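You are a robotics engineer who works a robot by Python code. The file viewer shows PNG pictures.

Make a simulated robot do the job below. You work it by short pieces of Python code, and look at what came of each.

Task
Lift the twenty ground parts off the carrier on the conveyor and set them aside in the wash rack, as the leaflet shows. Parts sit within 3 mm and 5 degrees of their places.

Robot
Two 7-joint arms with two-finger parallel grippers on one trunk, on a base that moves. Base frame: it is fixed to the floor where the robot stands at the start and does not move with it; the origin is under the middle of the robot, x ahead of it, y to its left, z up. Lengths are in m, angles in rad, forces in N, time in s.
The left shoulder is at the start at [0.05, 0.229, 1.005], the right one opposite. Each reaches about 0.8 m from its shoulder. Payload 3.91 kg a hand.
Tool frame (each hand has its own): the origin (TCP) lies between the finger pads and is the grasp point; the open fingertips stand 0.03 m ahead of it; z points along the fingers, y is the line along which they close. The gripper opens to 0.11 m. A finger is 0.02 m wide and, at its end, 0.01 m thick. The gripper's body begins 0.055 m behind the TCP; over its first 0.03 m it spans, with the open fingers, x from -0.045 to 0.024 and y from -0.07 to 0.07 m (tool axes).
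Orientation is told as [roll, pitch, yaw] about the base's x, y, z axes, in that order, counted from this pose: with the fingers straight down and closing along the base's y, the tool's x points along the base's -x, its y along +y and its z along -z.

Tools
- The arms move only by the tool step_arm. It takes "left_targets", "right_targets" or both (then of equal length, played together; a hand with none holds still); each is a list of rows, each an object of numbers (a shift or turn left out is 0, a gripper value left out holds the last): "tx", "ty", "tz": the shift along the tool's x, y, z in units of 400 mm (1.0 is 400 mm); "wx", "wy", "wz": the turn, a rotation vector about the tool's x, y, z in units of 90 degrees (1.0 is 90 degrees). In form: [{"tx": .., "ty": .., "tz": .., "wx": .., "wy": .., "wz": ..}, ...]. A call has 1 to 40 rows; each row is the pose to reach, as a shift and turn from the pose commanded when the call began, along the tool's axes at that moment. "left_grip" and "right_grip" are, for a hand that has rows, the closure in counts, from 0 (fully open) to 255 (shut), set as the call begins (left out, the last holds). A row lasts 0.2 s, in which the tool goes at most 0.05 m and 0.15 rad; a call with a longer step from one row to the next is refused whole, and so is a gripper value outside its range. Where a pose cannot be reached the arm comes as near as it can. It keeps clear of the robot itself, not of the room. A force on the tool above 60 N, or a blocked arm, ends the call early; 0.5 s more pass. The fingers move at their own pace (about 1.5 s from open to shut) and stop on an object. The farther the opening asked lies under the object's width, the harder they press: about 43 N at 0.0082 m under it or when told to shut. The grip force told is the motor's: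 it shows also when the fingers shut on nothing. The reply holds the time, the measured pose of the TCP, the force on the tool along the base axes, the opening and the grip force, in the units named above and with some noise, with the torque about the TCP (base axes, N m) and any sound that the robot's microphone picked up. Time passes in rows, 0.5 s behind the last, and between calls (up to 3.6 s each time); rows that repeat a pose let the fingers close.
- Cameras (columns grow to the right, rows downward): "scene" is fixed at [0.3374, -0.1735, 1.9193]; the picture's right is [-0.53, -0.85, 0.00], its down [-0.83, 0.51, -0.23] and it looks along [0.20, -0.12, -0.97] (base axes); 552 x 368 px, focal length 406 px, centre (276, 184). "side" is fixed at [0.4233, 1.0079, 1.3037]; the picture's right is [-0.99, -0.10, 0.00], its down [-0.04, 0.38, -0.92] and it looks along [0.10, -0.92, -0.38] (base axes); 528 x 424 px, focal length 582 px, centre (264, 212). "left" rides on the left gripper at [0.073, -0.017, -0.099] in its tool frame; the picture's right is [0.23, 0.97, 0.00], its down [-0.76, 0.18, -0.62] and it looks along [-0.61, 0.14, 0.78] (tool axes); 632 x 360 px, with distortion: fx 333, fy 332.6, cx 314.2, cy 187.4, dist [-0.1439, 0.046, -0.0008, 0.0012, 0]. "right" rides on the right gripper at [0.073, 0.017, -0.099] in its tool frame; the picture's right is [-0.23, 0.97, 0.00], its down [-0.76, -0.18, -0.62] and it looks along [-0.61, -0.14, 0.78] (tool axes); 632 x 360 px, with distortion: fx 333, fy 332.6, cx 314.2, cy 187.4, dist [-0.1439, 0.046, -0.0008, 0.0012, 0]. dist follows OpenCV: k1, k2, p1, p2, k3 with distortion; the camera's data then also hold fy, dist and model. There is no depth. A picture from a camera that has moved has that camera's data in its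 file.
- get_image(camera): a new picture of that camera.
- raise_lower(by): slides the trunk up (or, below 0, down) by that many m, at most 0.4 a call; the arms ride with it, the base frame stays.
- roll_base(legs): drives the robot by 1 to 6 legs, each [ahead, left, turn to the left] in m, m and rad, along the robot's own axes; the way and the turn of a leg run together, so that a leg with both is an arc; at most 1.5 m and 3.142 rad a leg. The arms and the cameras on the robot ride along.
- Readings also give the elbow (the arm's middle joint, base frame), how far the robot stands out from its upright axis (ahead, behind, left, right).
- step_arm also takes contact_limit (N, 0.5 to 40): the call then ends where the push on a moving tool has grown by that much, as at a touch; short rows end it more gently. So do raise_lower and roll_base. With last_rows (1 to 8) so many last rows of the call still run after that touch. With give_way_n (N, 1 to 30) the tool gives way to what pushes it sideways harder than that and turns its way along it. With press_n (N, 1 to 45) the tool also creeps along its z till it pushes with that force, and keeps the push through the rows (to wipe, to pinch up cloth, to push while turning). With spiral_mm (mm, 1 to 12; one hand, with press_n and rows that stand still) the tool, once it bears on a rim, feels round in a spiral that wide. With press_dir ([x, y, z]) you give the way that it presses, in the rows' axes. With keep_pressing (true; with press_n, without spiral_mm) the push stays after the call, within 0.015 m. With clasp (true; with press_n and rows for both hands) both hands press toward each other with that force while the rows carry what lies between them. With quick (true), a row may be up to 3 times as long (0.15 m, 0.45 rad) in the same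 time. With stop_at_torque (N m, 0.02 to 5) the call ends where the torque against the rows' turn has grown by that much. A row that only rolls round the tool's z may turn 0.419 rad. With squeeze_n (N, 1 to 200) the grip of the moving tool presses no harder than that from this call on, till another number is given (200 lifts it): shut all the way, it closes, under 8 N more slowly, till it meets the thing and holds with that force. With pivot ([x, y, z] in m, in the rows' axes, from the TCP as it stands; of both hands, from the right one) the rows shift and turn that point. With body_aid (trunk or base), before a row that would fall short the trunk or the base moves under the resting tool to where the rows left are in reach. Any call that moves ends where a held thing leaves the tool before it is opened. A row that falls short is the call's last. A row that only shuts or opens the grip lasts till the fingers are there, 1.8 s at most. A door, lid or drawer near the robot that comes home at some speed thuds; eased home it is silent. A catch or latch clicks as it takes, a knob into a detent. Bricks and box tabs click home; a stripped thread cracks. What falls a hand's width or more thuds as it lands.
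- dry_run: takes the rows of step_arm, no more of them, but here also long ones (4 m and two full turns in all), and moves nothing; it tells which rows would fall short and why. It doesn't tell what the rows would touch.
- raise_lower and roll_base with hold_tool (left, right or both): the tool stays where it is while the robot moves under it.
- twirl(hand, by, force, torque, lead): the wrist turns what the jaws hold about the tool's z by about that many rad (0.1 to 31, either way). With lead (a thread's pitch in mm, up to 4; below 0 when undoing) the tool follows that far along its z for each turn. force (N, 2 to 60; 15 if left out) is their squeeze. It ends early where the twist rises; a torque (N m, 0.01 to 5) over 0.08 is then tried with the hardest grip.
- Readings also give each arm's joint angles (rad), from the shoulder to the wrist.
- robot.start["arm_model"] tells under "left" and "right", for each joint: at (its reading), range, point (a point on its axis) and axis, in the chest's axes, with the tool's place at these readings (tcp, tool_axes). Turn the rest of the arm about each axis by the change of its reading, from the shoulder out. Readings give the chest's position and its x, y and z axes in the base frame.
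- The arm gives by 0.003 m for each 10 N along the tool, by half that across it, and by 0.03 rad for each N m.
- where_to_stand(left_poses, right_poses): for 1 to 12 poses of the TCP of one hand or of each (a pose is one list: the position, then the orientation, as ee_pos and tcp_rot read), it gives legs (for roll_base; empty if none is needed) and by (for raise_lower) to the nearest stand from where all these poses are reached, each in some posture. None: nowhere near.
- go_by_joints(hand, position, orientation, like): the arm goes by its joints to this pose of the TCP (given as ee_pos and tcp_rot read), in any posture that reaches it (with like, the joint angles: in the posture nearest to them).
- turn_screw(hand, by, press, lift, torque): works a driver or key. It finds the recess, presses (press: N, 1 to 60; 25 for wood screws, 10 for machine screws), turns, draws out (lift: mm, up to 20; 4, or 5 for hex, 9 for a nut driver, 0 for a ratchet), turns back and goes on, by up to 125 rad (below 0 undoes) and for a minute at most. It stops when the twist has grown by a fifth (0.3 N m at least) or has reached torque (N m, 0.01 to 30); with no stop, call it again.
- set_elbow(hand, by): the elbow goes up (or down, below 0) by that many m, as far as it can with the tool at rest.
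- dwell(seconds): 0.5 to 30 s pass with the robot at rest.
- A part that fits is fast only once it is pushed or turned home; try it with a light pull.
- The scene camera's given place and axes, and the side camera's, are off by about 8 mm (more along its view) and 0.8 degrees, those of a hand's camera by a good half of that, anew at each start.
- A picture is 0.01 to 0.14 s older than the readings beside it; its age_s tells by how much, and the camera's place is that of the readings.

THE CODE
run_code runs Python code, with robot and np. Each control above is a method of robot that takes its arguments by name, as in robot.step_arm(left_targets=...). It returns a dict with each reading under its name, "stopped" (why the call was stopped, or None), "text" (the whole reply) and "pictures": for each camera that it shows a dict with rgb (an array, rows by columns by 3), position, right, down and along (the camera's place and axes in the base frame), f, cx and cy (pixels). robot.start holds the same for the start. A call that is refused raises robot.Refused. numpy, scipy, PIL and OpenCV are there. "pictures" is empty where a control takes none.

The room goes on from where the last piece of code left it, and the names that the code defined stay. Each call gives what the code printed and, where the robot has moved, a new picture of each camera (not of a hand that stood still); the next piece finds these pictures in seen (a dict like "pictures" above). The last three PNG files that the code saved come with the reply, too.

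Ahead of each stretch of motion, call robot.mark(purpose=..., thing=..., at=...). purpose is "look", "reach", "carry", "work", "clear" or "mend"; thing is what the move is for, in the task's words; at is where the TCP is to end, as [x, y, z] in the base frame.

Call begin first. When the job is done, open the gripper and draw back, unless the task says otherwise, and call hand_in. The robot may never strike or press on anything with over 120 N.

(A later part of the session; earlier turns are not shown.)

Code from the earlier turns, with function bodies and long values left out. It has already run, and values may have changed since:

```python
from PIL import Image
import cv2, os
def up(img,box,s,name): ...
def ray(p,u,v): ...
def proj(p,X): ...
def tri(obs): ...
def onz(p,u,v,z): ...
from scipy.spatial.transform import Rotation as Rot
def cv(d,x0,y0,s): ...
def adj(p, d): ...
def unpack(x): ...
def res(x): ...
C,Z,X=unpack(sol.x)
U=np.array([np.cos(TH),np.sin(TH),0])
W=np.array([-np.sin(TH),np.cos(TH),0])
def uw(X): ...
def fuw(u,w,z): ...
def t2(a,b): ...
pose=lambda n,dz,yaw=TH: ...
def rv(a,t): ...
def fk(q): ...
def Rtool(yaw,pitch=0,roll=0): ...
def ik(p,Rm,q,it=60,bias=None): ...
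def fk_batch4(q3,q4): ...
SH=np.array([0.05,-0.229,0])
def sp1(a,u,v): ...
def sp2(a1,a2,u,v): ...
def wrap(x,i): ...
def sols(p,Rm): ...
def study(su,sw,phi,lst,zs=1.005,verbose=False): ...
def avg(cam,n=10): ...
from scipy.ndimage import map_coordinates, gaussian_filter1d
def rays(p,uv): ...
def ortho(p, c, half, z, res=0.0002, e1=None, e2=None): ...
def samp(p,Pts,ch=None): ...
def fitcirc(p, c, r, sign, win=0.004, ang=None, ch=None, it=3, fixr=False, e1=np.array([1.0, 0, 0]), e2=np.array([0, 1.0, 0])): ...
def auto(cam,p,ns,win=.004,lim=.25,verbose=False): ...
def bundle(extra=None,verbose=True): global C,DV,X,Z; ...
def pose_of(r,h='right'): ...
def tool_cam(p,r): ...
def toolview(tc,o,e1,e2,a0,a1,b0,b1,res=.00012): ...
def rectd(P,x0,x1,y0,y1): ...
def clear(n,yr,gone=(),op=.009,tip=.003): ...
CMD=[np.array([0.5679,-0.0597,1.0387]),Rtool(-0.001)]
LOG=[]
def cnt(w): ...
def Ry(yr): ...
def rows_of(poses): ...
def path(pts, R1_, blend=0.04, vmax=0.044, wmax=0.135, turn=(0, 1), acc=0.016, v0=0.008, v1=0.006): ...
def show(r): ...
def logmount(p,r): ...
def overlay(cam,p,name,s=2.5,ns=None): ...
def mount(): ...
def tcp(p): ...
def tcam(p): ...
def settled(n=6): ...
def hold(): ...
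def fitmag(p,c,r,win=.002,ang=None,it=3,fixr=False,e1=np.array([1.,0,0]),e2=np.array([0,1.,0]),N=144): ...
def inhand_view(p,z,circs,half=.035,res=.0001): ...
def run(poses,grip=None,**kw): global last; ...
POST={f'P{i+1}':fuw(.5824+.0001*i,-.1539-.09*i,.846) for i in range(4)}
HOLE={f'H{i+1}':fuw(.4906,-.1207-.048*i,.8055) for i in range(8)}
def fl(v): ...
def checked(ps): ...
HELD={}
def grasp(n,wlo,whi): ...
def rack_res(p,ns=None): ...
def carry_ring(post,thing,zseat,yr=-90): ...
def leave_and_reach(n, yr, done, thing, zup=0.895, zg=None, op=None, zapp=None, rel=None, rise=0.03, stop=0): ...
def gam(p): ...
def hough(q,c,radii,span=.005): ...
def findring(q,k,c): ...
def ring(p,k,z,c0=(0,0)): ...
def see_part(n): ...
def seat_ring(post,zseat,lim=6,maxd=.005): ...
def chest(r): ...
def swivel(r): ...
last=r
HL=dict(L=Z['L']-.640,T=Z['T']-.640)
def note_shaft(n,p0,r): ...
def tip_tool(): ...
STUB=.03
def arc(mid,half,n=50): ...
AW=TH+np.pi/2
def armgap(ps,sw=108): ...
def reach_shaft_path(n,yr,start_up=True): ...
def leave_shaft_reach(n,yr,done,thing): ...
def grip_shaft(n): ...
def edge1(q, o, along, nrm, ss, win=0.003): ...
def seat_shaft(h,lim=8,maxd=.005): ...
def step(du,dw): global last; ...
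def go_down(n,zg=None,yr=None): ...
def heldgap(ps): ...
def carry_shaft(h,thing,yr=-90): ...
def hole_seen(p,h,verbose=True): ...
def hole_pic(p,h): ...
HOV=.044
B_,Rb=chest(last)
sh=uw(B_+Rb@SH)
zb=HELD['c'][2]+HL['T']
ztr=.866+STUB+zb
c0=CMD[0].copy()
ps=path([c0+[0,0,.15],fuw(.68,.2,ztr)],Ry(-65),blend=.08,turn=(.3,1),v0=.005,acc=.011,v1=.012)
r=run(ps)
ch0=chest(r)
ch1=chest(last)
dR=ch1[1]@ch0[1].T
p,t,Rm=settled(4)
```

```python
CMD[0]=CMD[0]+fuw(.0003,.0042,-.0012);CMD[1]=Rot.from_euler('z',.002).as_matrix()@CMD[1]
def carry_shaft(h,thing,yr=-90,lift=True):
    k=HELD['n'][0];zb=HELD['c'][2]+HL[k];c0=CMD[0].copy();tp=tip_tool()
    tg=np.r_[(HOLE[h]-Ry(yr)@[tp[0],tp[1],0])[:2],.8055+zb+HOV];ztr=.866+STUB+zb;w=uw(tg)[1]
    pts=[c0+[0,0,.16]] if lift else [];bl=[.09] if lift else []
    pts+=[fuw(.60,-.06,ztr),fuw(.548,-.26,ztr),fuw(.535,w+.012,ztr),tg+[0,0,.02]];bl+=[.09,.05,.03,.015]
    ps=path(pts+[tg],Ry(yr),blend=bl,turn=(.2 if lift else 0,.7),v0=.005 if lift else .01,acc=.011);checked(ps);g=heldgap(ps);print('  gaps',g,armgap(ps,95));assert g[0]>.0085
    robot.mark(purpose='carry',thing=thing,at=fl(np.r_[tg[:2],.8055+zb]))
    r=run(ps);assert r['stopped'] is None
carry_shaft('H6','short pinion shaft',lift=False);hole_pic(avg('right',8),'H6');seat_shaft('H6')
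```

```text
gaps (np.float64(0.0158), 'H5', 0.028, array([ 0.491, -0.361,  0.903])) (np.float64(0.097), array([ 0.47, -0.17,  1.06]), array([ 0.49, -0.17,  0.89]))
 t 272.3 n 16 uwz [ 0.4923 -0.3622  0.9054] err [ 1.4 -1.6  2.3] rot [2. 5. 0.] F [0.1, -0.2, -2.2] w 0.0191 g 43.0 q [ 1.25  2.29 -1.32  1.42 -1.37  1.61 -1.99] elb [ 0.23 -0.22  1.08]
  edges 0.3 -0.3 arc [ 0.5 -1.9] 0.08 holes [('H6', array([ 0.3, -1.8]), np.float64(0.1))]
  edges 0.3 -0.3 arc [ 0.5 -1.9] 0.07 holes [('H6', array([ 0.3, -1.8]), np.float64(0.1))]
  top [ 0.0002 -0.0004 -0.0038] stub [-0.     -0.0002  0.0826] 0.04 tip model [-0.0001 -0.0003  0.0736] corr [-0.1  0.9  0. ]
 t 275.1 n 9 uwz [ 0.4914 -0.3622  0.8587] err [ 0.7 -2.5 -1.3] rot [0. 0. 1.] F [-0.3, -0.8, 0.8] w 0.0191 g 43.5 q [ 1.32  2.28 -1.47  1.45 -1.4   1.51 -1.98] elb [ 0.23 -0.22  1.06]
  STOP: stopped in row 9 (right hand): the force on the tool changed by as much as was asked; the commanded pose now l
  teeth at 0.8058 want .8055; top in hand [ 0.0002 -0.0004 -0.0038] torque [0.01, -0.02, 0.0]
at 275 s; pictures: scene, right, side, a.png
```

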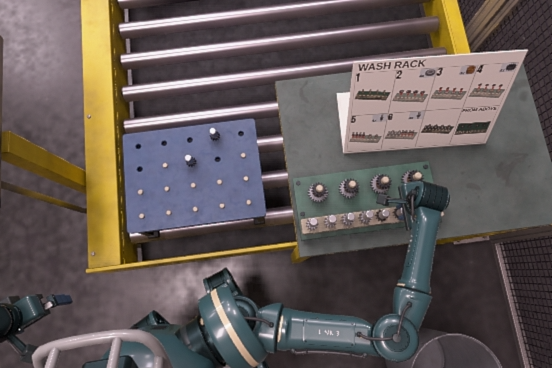

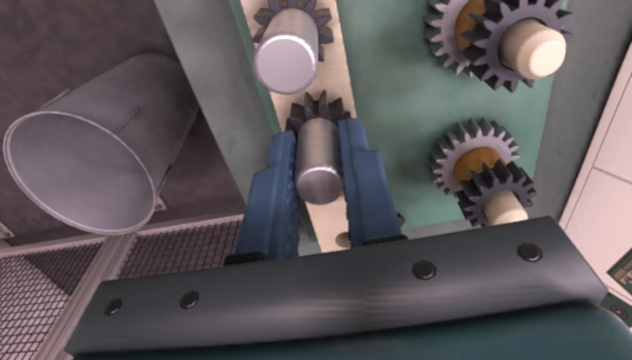

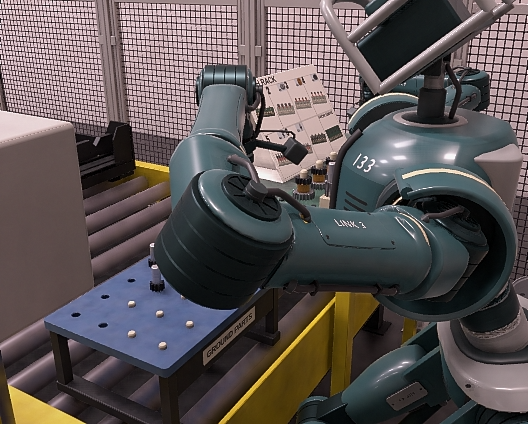

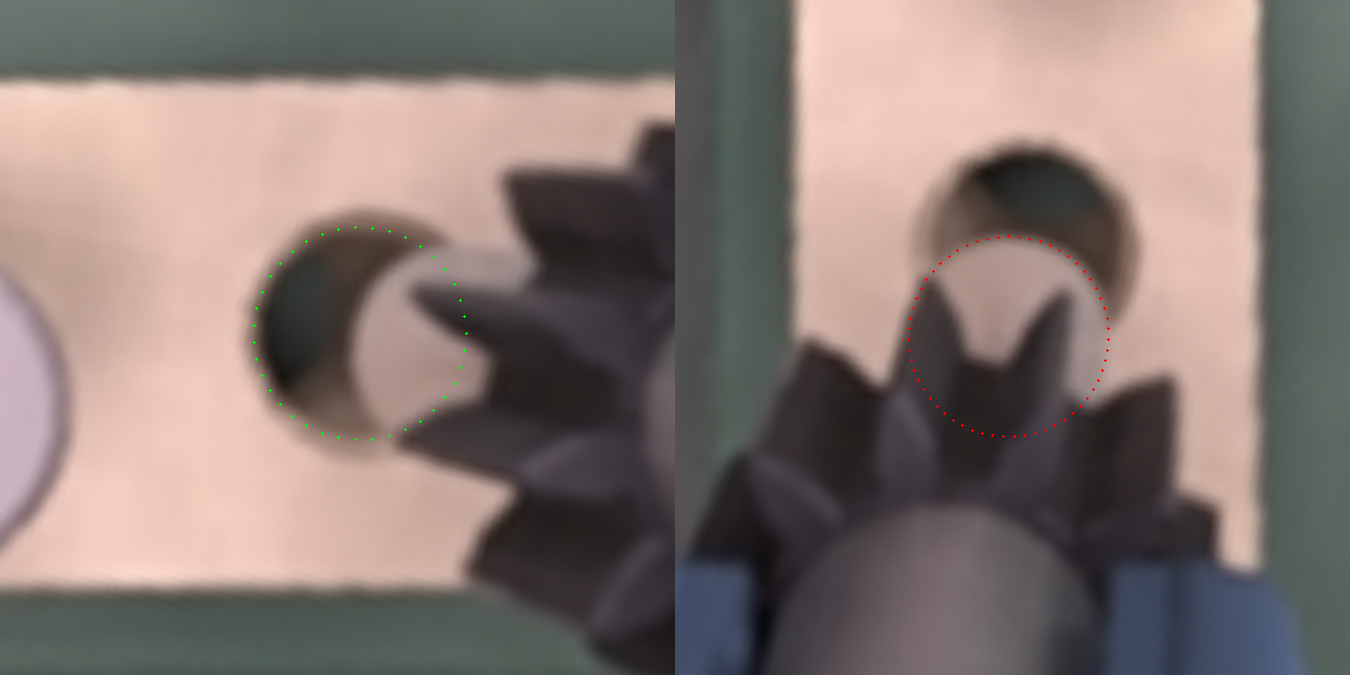

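```python
CMD[0]=CMD[0]+fuw(.0006,-.0012,-.0008)
leave_shaft_reach('T3',-60,'short pinion shaft','short pinion shaft')
grip_shaft('T3');carry_shaft('H7','short pinion shaft');seat_shaft('H7')
```

```text
arm gap (np.float64(0.039), array([ 0.5 , -0.15,  1.  ]), array([ 0.49, -0.17,  0.89]))
 t 275.6 n 1 uwz [ 0.4914 -0.3621  0.8582] err [ 0.  -1.2 -1. ] rot [0. 0. 1.] F [0.1, 0.0, 0.7] w 0.03 g 0.0 q [ 1.32  2.28 -1.47  1.45 -1.4   1.51 -1.98] elb [ 0.23 -0.22  1.06]
 t 280.7 n 23 uwz [0.7591 0.2219 0.7343] err [-1.  -0.2 -3.7] rot [ 2.  5. -0.] F [-0.8, -0.5, 0.9] w 0.03 g 0.0 q [ 1.23  0.76 -1.32  1.34 -1.81  1.53 -1.12] elb [ 0.57 -0.01  0.94]
  corr [ 1.8 -1.6  0. ] 2.8
 t 281.8 n 4 uwz [0.7617 0.222  0.6929] err [-0.2  1.5 -1.9] rot [2. 5. 2.] F [-1.0, 0.6, -0.1] w 0.03 g 0.0 q [ 1.17  0.74 -1.34  1.27 -1.84  1.44 -1.15] elb [ 0.57 -0.01  0.93]
 t 282.6 n 1 uwz [0.7617 0.2222 0.6929] err [-0.2  1.7 -1.9] rot [2. 3. 2.] F [-0.3, -1.1, 0.5] w 0.0192 g 43.1 q [ 1.17  0.74 -1.34  1.27 -1.84  1.44 -1.15] elb [ 0.57 -0.01  0.93]
  before [-0.0001 -0.0003 -0.0049] in hand [-0.0003 -0.0008 -0.0049] 0.00935 axis [-0.0018  0.      1.    ]
  gaps (np.float64(0.0147), 'H6', 0.028, array([ 0.491, -0.408,  0.902])) (np.float64(0.073), array([ 0.58, -0.01,  0.94]), array([ 0.49, -0.12,  0.89]))
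 t 287.8 n 24 uwz [ 0.4912 -0.4094  0.8995] err [ 0.3 -1.  -2.4] rot [-2.  7.  0.] F [0.0, -0.1, -2.5] w 0.0192 g 42.9 q [ 1.26  2.2  -1.34  1.17 -1.4   1.62 -2.15] elb [ 0.25 -0.23  1.07]
  edges -0.7 0.6 arc [ 0.2 -0.4] 0.11 holes [('H7', array([-0.7, -0.4]), np.float64(0.25))]
  top [-0.0002 -0.0004 -0.0049] stub [-0.0002 -0.0004  0.0814] 0.02 tip model [-0.0003 -0.0003  0.0724] corr [-0.1  0.7  0. ]
 t 290.5 n 8 uwz [ 0.4917 -0.4094  0.8581] err [ 0.8 -1.7 -0.4] rot [-4.  7.  0.] F [-1.2, 0.1, 0.5] w 0.0192 g 42.8 q [ 1.35  2.2  -1.48  1.2  -1.43  1.53 -2.13] elb [ 0.25 -0.23  1.06]
  STOP: stopped in row 8 (right hand): the force on the tool changed by as much as was asked; the commanded pose now l
  teeth at 0.8059 want .8055; top in hand [-0.0001 -0.0004 -0.0049] torque [-0.02, 0.02, -0.01]
at 291 s; pictures: scene, right, side
```

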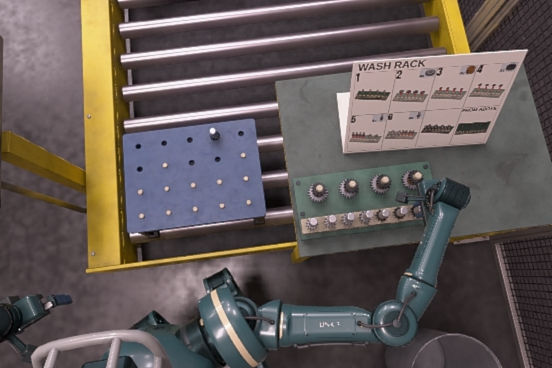

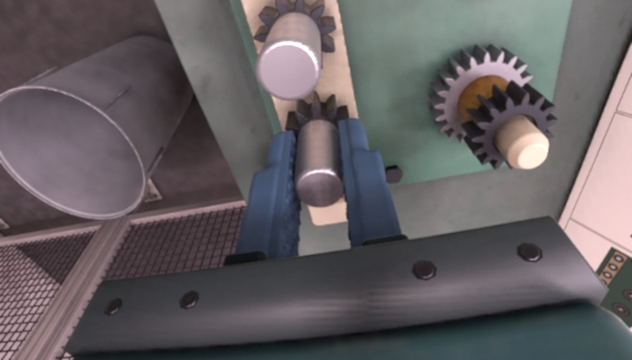

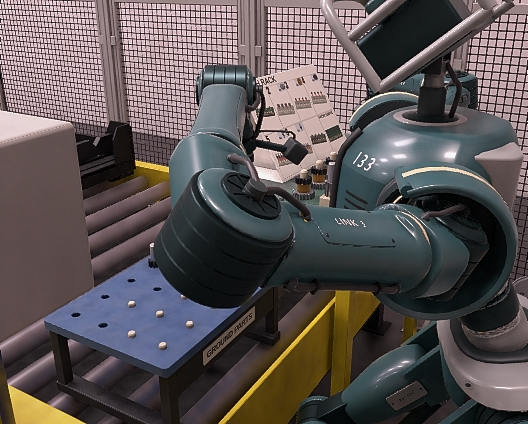

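```python
checked([(fuw(.535,-.445,.95),Ry(-90)),(np.r_[HOLE['H8'][:2],.922],Ry(-90)),(np.r_[HOLE['H8'][:2],.853],Ry(-90))])
CMD[0]=CMD[0]+fuw(0,0,-.001);CMD[1]=Rot.from_rotvec([0,.003,0]).as_matrix()@CMD[1]
leave_shaft_reach('T4',-65,'short pinion shaft','short pinion shaft')
grip_shaft('T4');carry_shaft('H8','short pinion shaft');seat_shaft('H8')
```

```text
arm gap (np.float64(0.042), array([ 0.49, -0.16,  1.  ]), array([ 0.49, -0.17,  0.89]))
 t 291.5 n 1 uwz [ 0.4927 -0.408   0.8559] err [ 1.8 -0.3 -1.6] rot [-4.  4.  0.] F [-0.1, 0.4, 1.8] w 0.0301 g 0.0 q [ 1.35  2.2  -1.48  1.21 -1.43  1.53 -2.13] elb [ 0.25 -0.23  1.06]
 t 296.7 n 24 uwz [0.8354 0.1378 0.7369] err [-2.7  0.7 -1.1] rot [ 1. -1.  2.] F [0.5, 0.1, 0.5] w 0.0301 g 0.0 q [ 1.21  0.75 -1.16  0.95 -1.88  1.54 -1.43] elb [ 0.57 -0.01  0.94]
  corr [ 1.7 -1.9  0. ] 0.7
 t 297.9 n 4 uwz [0.8398 0.1359 0.6924] err [-0.   0.6 -0.3] rot [ 1. -1.  2.] F [0.3, -0.6, -0.3] w 0.0301 g 0.2 q [ 1.15  0.7  -1.18  0.85 -1.88  1.44 -1.48] elb [0.57 0.   0.92]
 t 298.7 n 1 uwz [0.84   0.1358 0.6927] err [ 0.1  0.6 -0. ] rot [ 1. -1.  2.] F [0.7, -0.8, 0.0] w 0.0194 g 42.4 q [ 1.15  0.7  -1.18  0.85 -1.88  1.44 -1.48] elb [ 0.57 -0.    0.93]
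  before [ 0.0004 -0.0001 -0.0047] in hand [ 0.0005 -0.0001 -0.0047] 0.00955 axis [0.0007 0.     1.    ]
  gaps (np.float64(0.0155), 'H7', 0.028, array([ 0.491, -0.457,  0.902])) (np.float64(0.075), array([ 0.54, -0.11,  1.03]), array([ 0.49, -0.12,  0.89]))
 t 304.2 n 25 uwz [ 0.492  -0.458   0.9022] err [ 1.1 -0.8  0. ] rot [ 2. -2.  6.] F [0.3, -0.3, -2.4] w 0.0194 g 42.9 q [ 1.23  2.06 -1.32  0.82 -1.42  1.64 -2.37] elb [ 0.3  -0.23  1.07]
  edges 0.8 -1.0 arc [-0.1 -0.8] 0.25 holes [('H8', array([ 0.9, -0.7]), np.float64(0.28))]
  top [ 0.0007 -0.0004 -0.0047] stub [ 0.0007 -0.0004  0.0817] 0.02 tip model [ 0.0005 -0.0003  0.0727] corr [-0.4  0.9  0. ]
 t 306.9 n 9 uwz [ 0.4908 -0.4574  0.859 ] err [ 0.3 -1.1 -0.3] rot [-6.  1.  5.] F [-0.5, -0.3, -2.8] w 0.0194 g 42.6 q [ 1.33  2.07 -1.48  0.87 -1.41  1.55 -2.34] elb [ 0.29 -0.23  1.05]
  STOP: stopped in row 9 (right hand): the force on the tool changed by as much as was asked; the commanded pose now l
  teeth at 0.8065 want .8055; top in hand [ 0.0008 -0.0004 -0.0047] torque [-0.04, -0.01, 0.05]
at 307 s; pictures: scene, right, side
```

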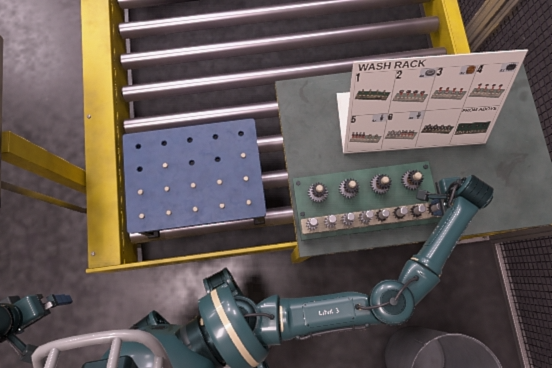

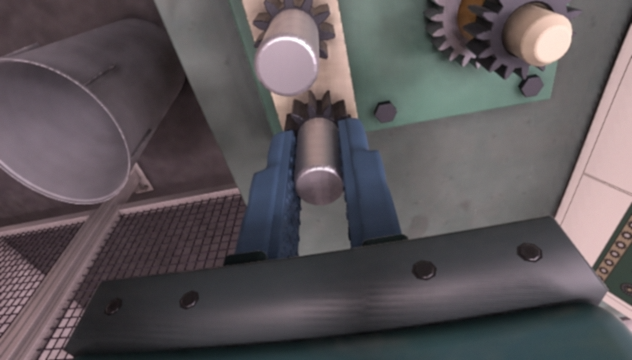

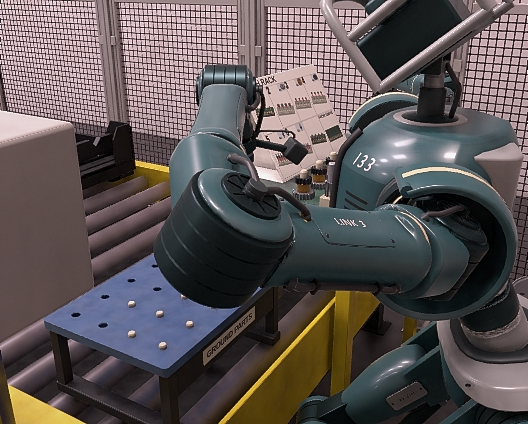

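```python
end=fuw(.555,-.13,1.04)
checked(path([np.r_[CMD[0][:2],.96],end],Ry(-90),blend=.02))
robot.mark(purpose='clear',thing='short pinion shaft',at=fl(end))
run(hold()*2+path([CMD[0]+[0,0,.05]],CMD[1],v0=.006,v1=.015),cnt(.032))
r=run(path([np.r_[CMD[0][:2],.96],end],Ry(-90),blend=.025),0)
PF=avg('right',12);SF=avg('scene',12);DF=avg('side',12)
up(SF['rgb'],(285,150,455,250),8,'a.png');up(PF['rgb'],(130,0,500,270),4,'b.png');up(SF['rgb'],(110,105,280,245),6,'c.png')
```

```text
t 308.5 n 5 uwz [ 0.4909 -0.4562  0.9091] err [ 0.4  0.1 -0.2] rot [-6.  1.  5.] F [0.9, 0.2, 0.3] w 0.0323 g 0.0 q [ 1.21  2.08 -1.29  0.84 -1.41  1.65 -2.35] elb [ 0.29 -0.23  1.07]
 t 311.3 n 12 uwz [ 0.5542 -0.1302  1.0387] err [-0.8 -0.2 -1.3] rot [-2. -1.  6.] F [-0.1, -0.2, -0.4] w 0.11 g 0.1 q [ 0.83  2.27 -0.58  1.86 -1.02  1.76 -1.27] elb [ 0.27 -0.2   1.16]
at 311 s; pictures: scene, right, side, a.png, b.png, c.png
```

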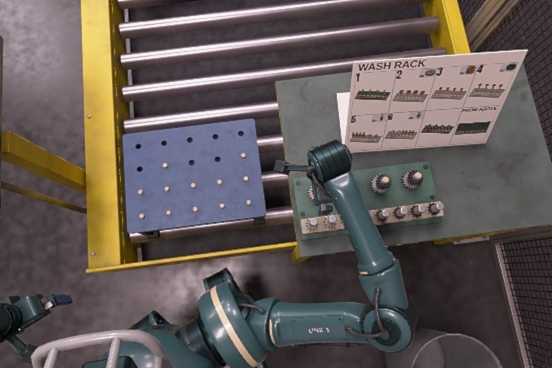

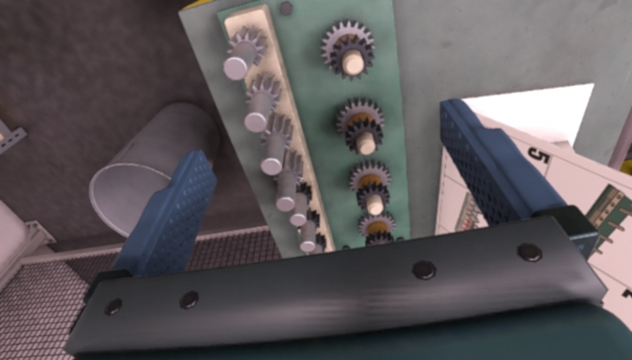

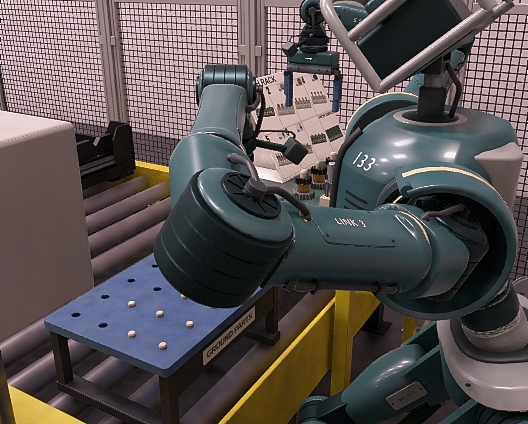

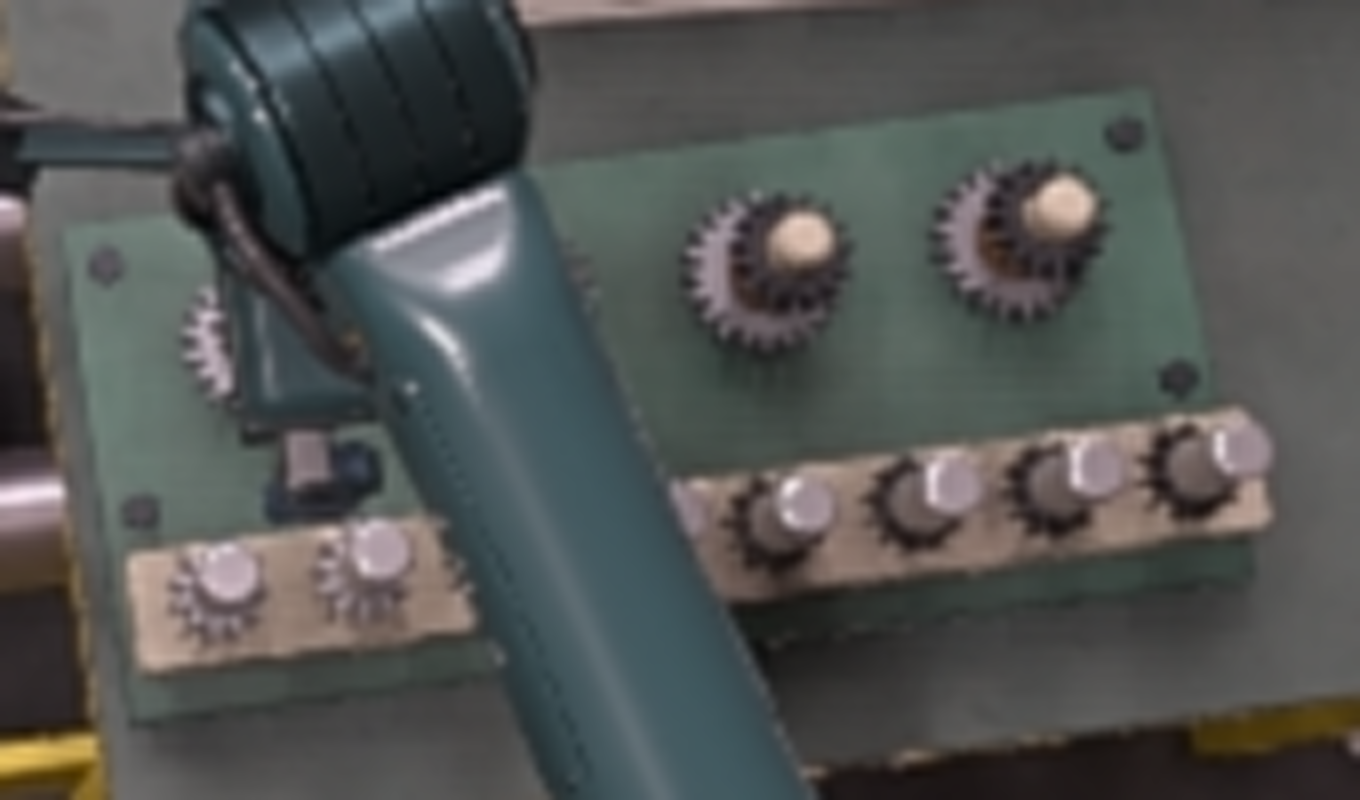

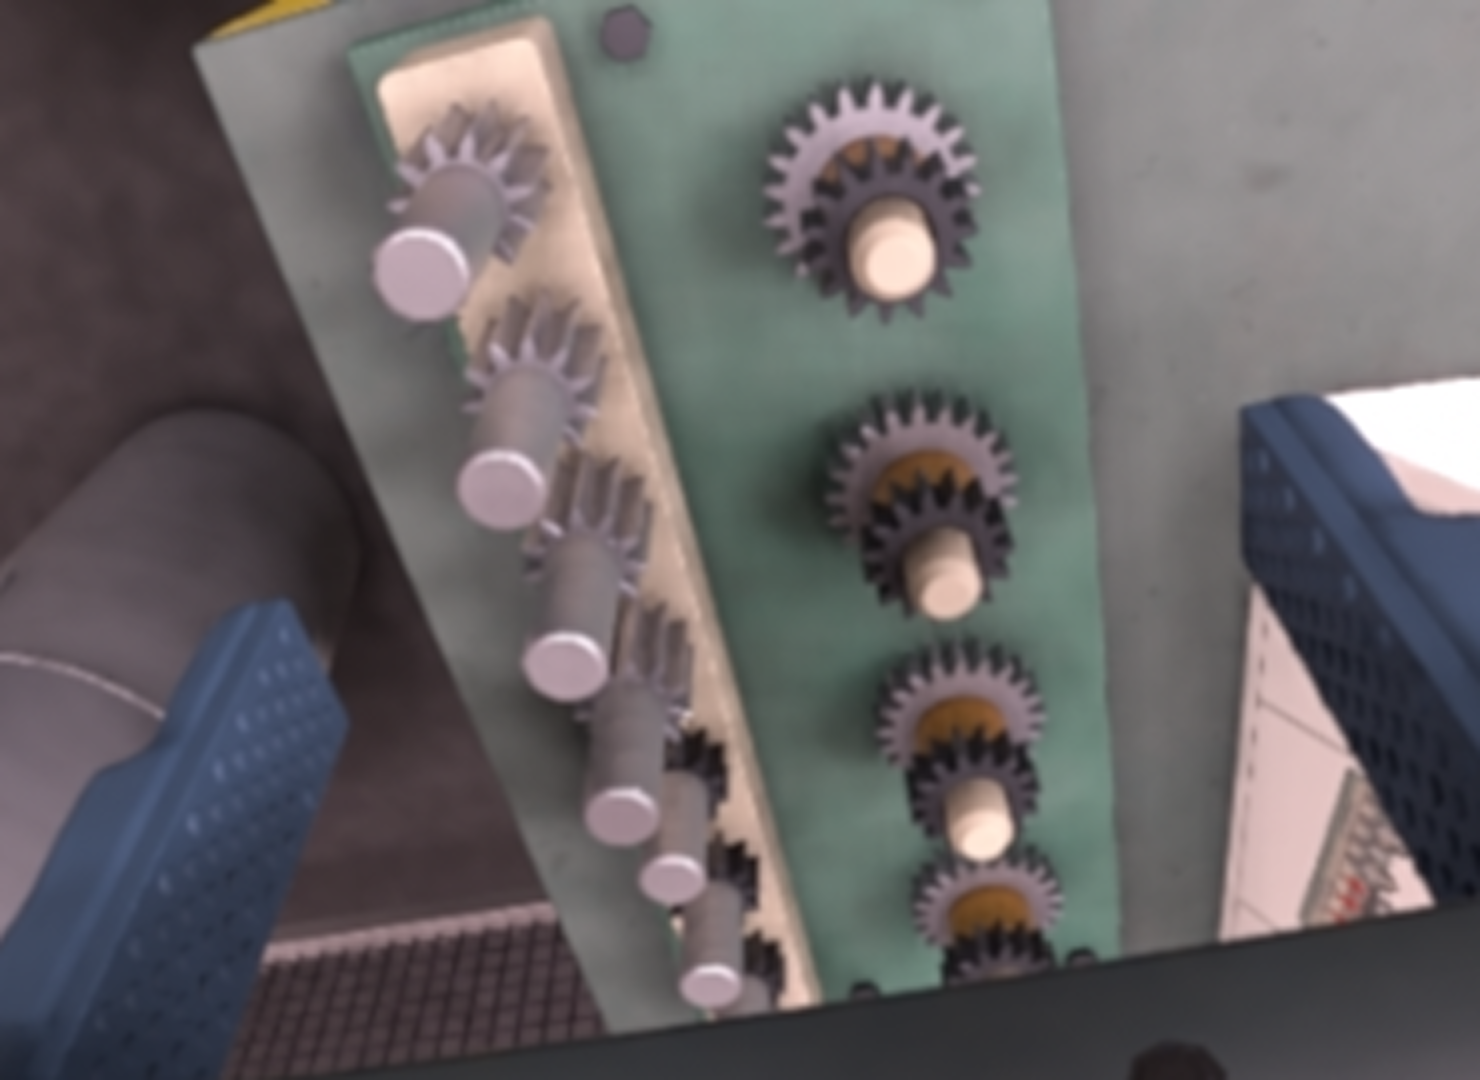

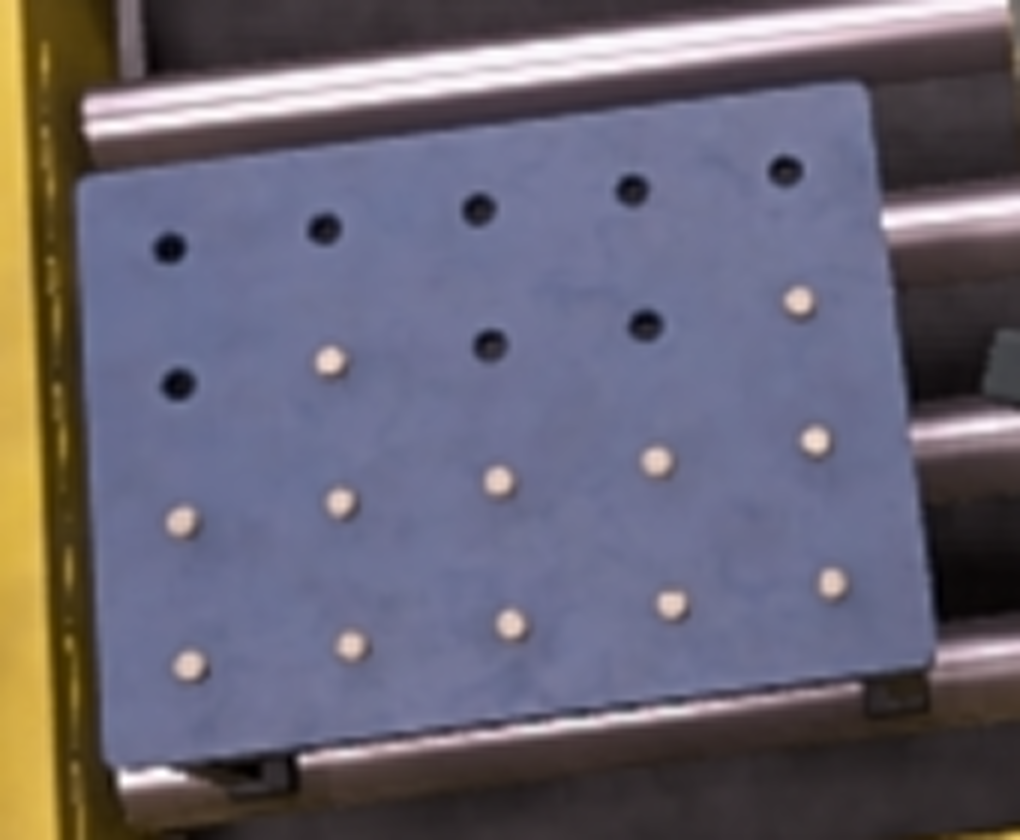

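```python
q=adj(PF,C['right']);qs=adj(SF,C['scene'])
for h in HOLE:
    top=HOLE[h]+[0,0,HL['L'] if int(h[1])<5 else HL['T']]
    if int(h[1])<7: c,r_,e=fitcirc(q,top,.0093,-1,.003);src='hand'
    else: c,r_,e=fitcirc(qs,top,.0093,-1,.004);src='scene'
    print(h,src,(uw(c-top)*1e3).round(1)[:2],round(r_*1e3,1),round(e,2))
for n in('P1','P2','P3'):
    top=np.r_[POST[n][:2],.828];c,r_,e=fitmag(gam(q),top,.0156,.0015);print(n,'small gear',(uw(c-top)*1e3).round(1)[:2],round(r_*1e3,1))
    top=np.r_[POST[n][:2],.790];c,r_,e=fitmag(gam(q),top,.02315,.0015,ang=arc(AW,85,90),fixr=True);print(n,'large gear',(uw(c-top)*1e3).round(1)[:2])
print({l for r_ in LOG for l in r_['text'].split('\n') if any(w in l.lower() for w in('sound','thud','click','bump','heard','microphone'))})
print('max force',max(np.linalg.norm(r_['right_force']) for r_ in LOG))
```

```text
H1 hand [ 0.4 -0.1] 9.3 0.07
H2 hand [ 1.1 -0.8] 9.5 0.06
H3 hand [ 1.1 -0.3] 9.7 0.11
H4 hand [ 1.2 -0.5] 9.5 0.1
H5 hand [ 1.7 -0.5] 9.9 0.19
H6 hand [ 1.7 -0.6] 9.8 0.17
H7 scene [2.1 1.7] 10.7 0.35
H8 scene [0.3 0.6] 9.4 0.3
P1 small gear [2.1 0.5] 15.1
P1 large gear [ 0.6 -0.6]
P2 small gear [ 2.2 -0.4] 16.6
P2 large gear [1.3 0.5]
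P3 small gear [ 0.6 -1. ] 17.2
P3 large gear [2.3 0.4]
set()
max force 4.406812907306141
at 311 s; pictures: none, as the robot has not moved
```

Request:
hand_in()

```text
Handed in.
```

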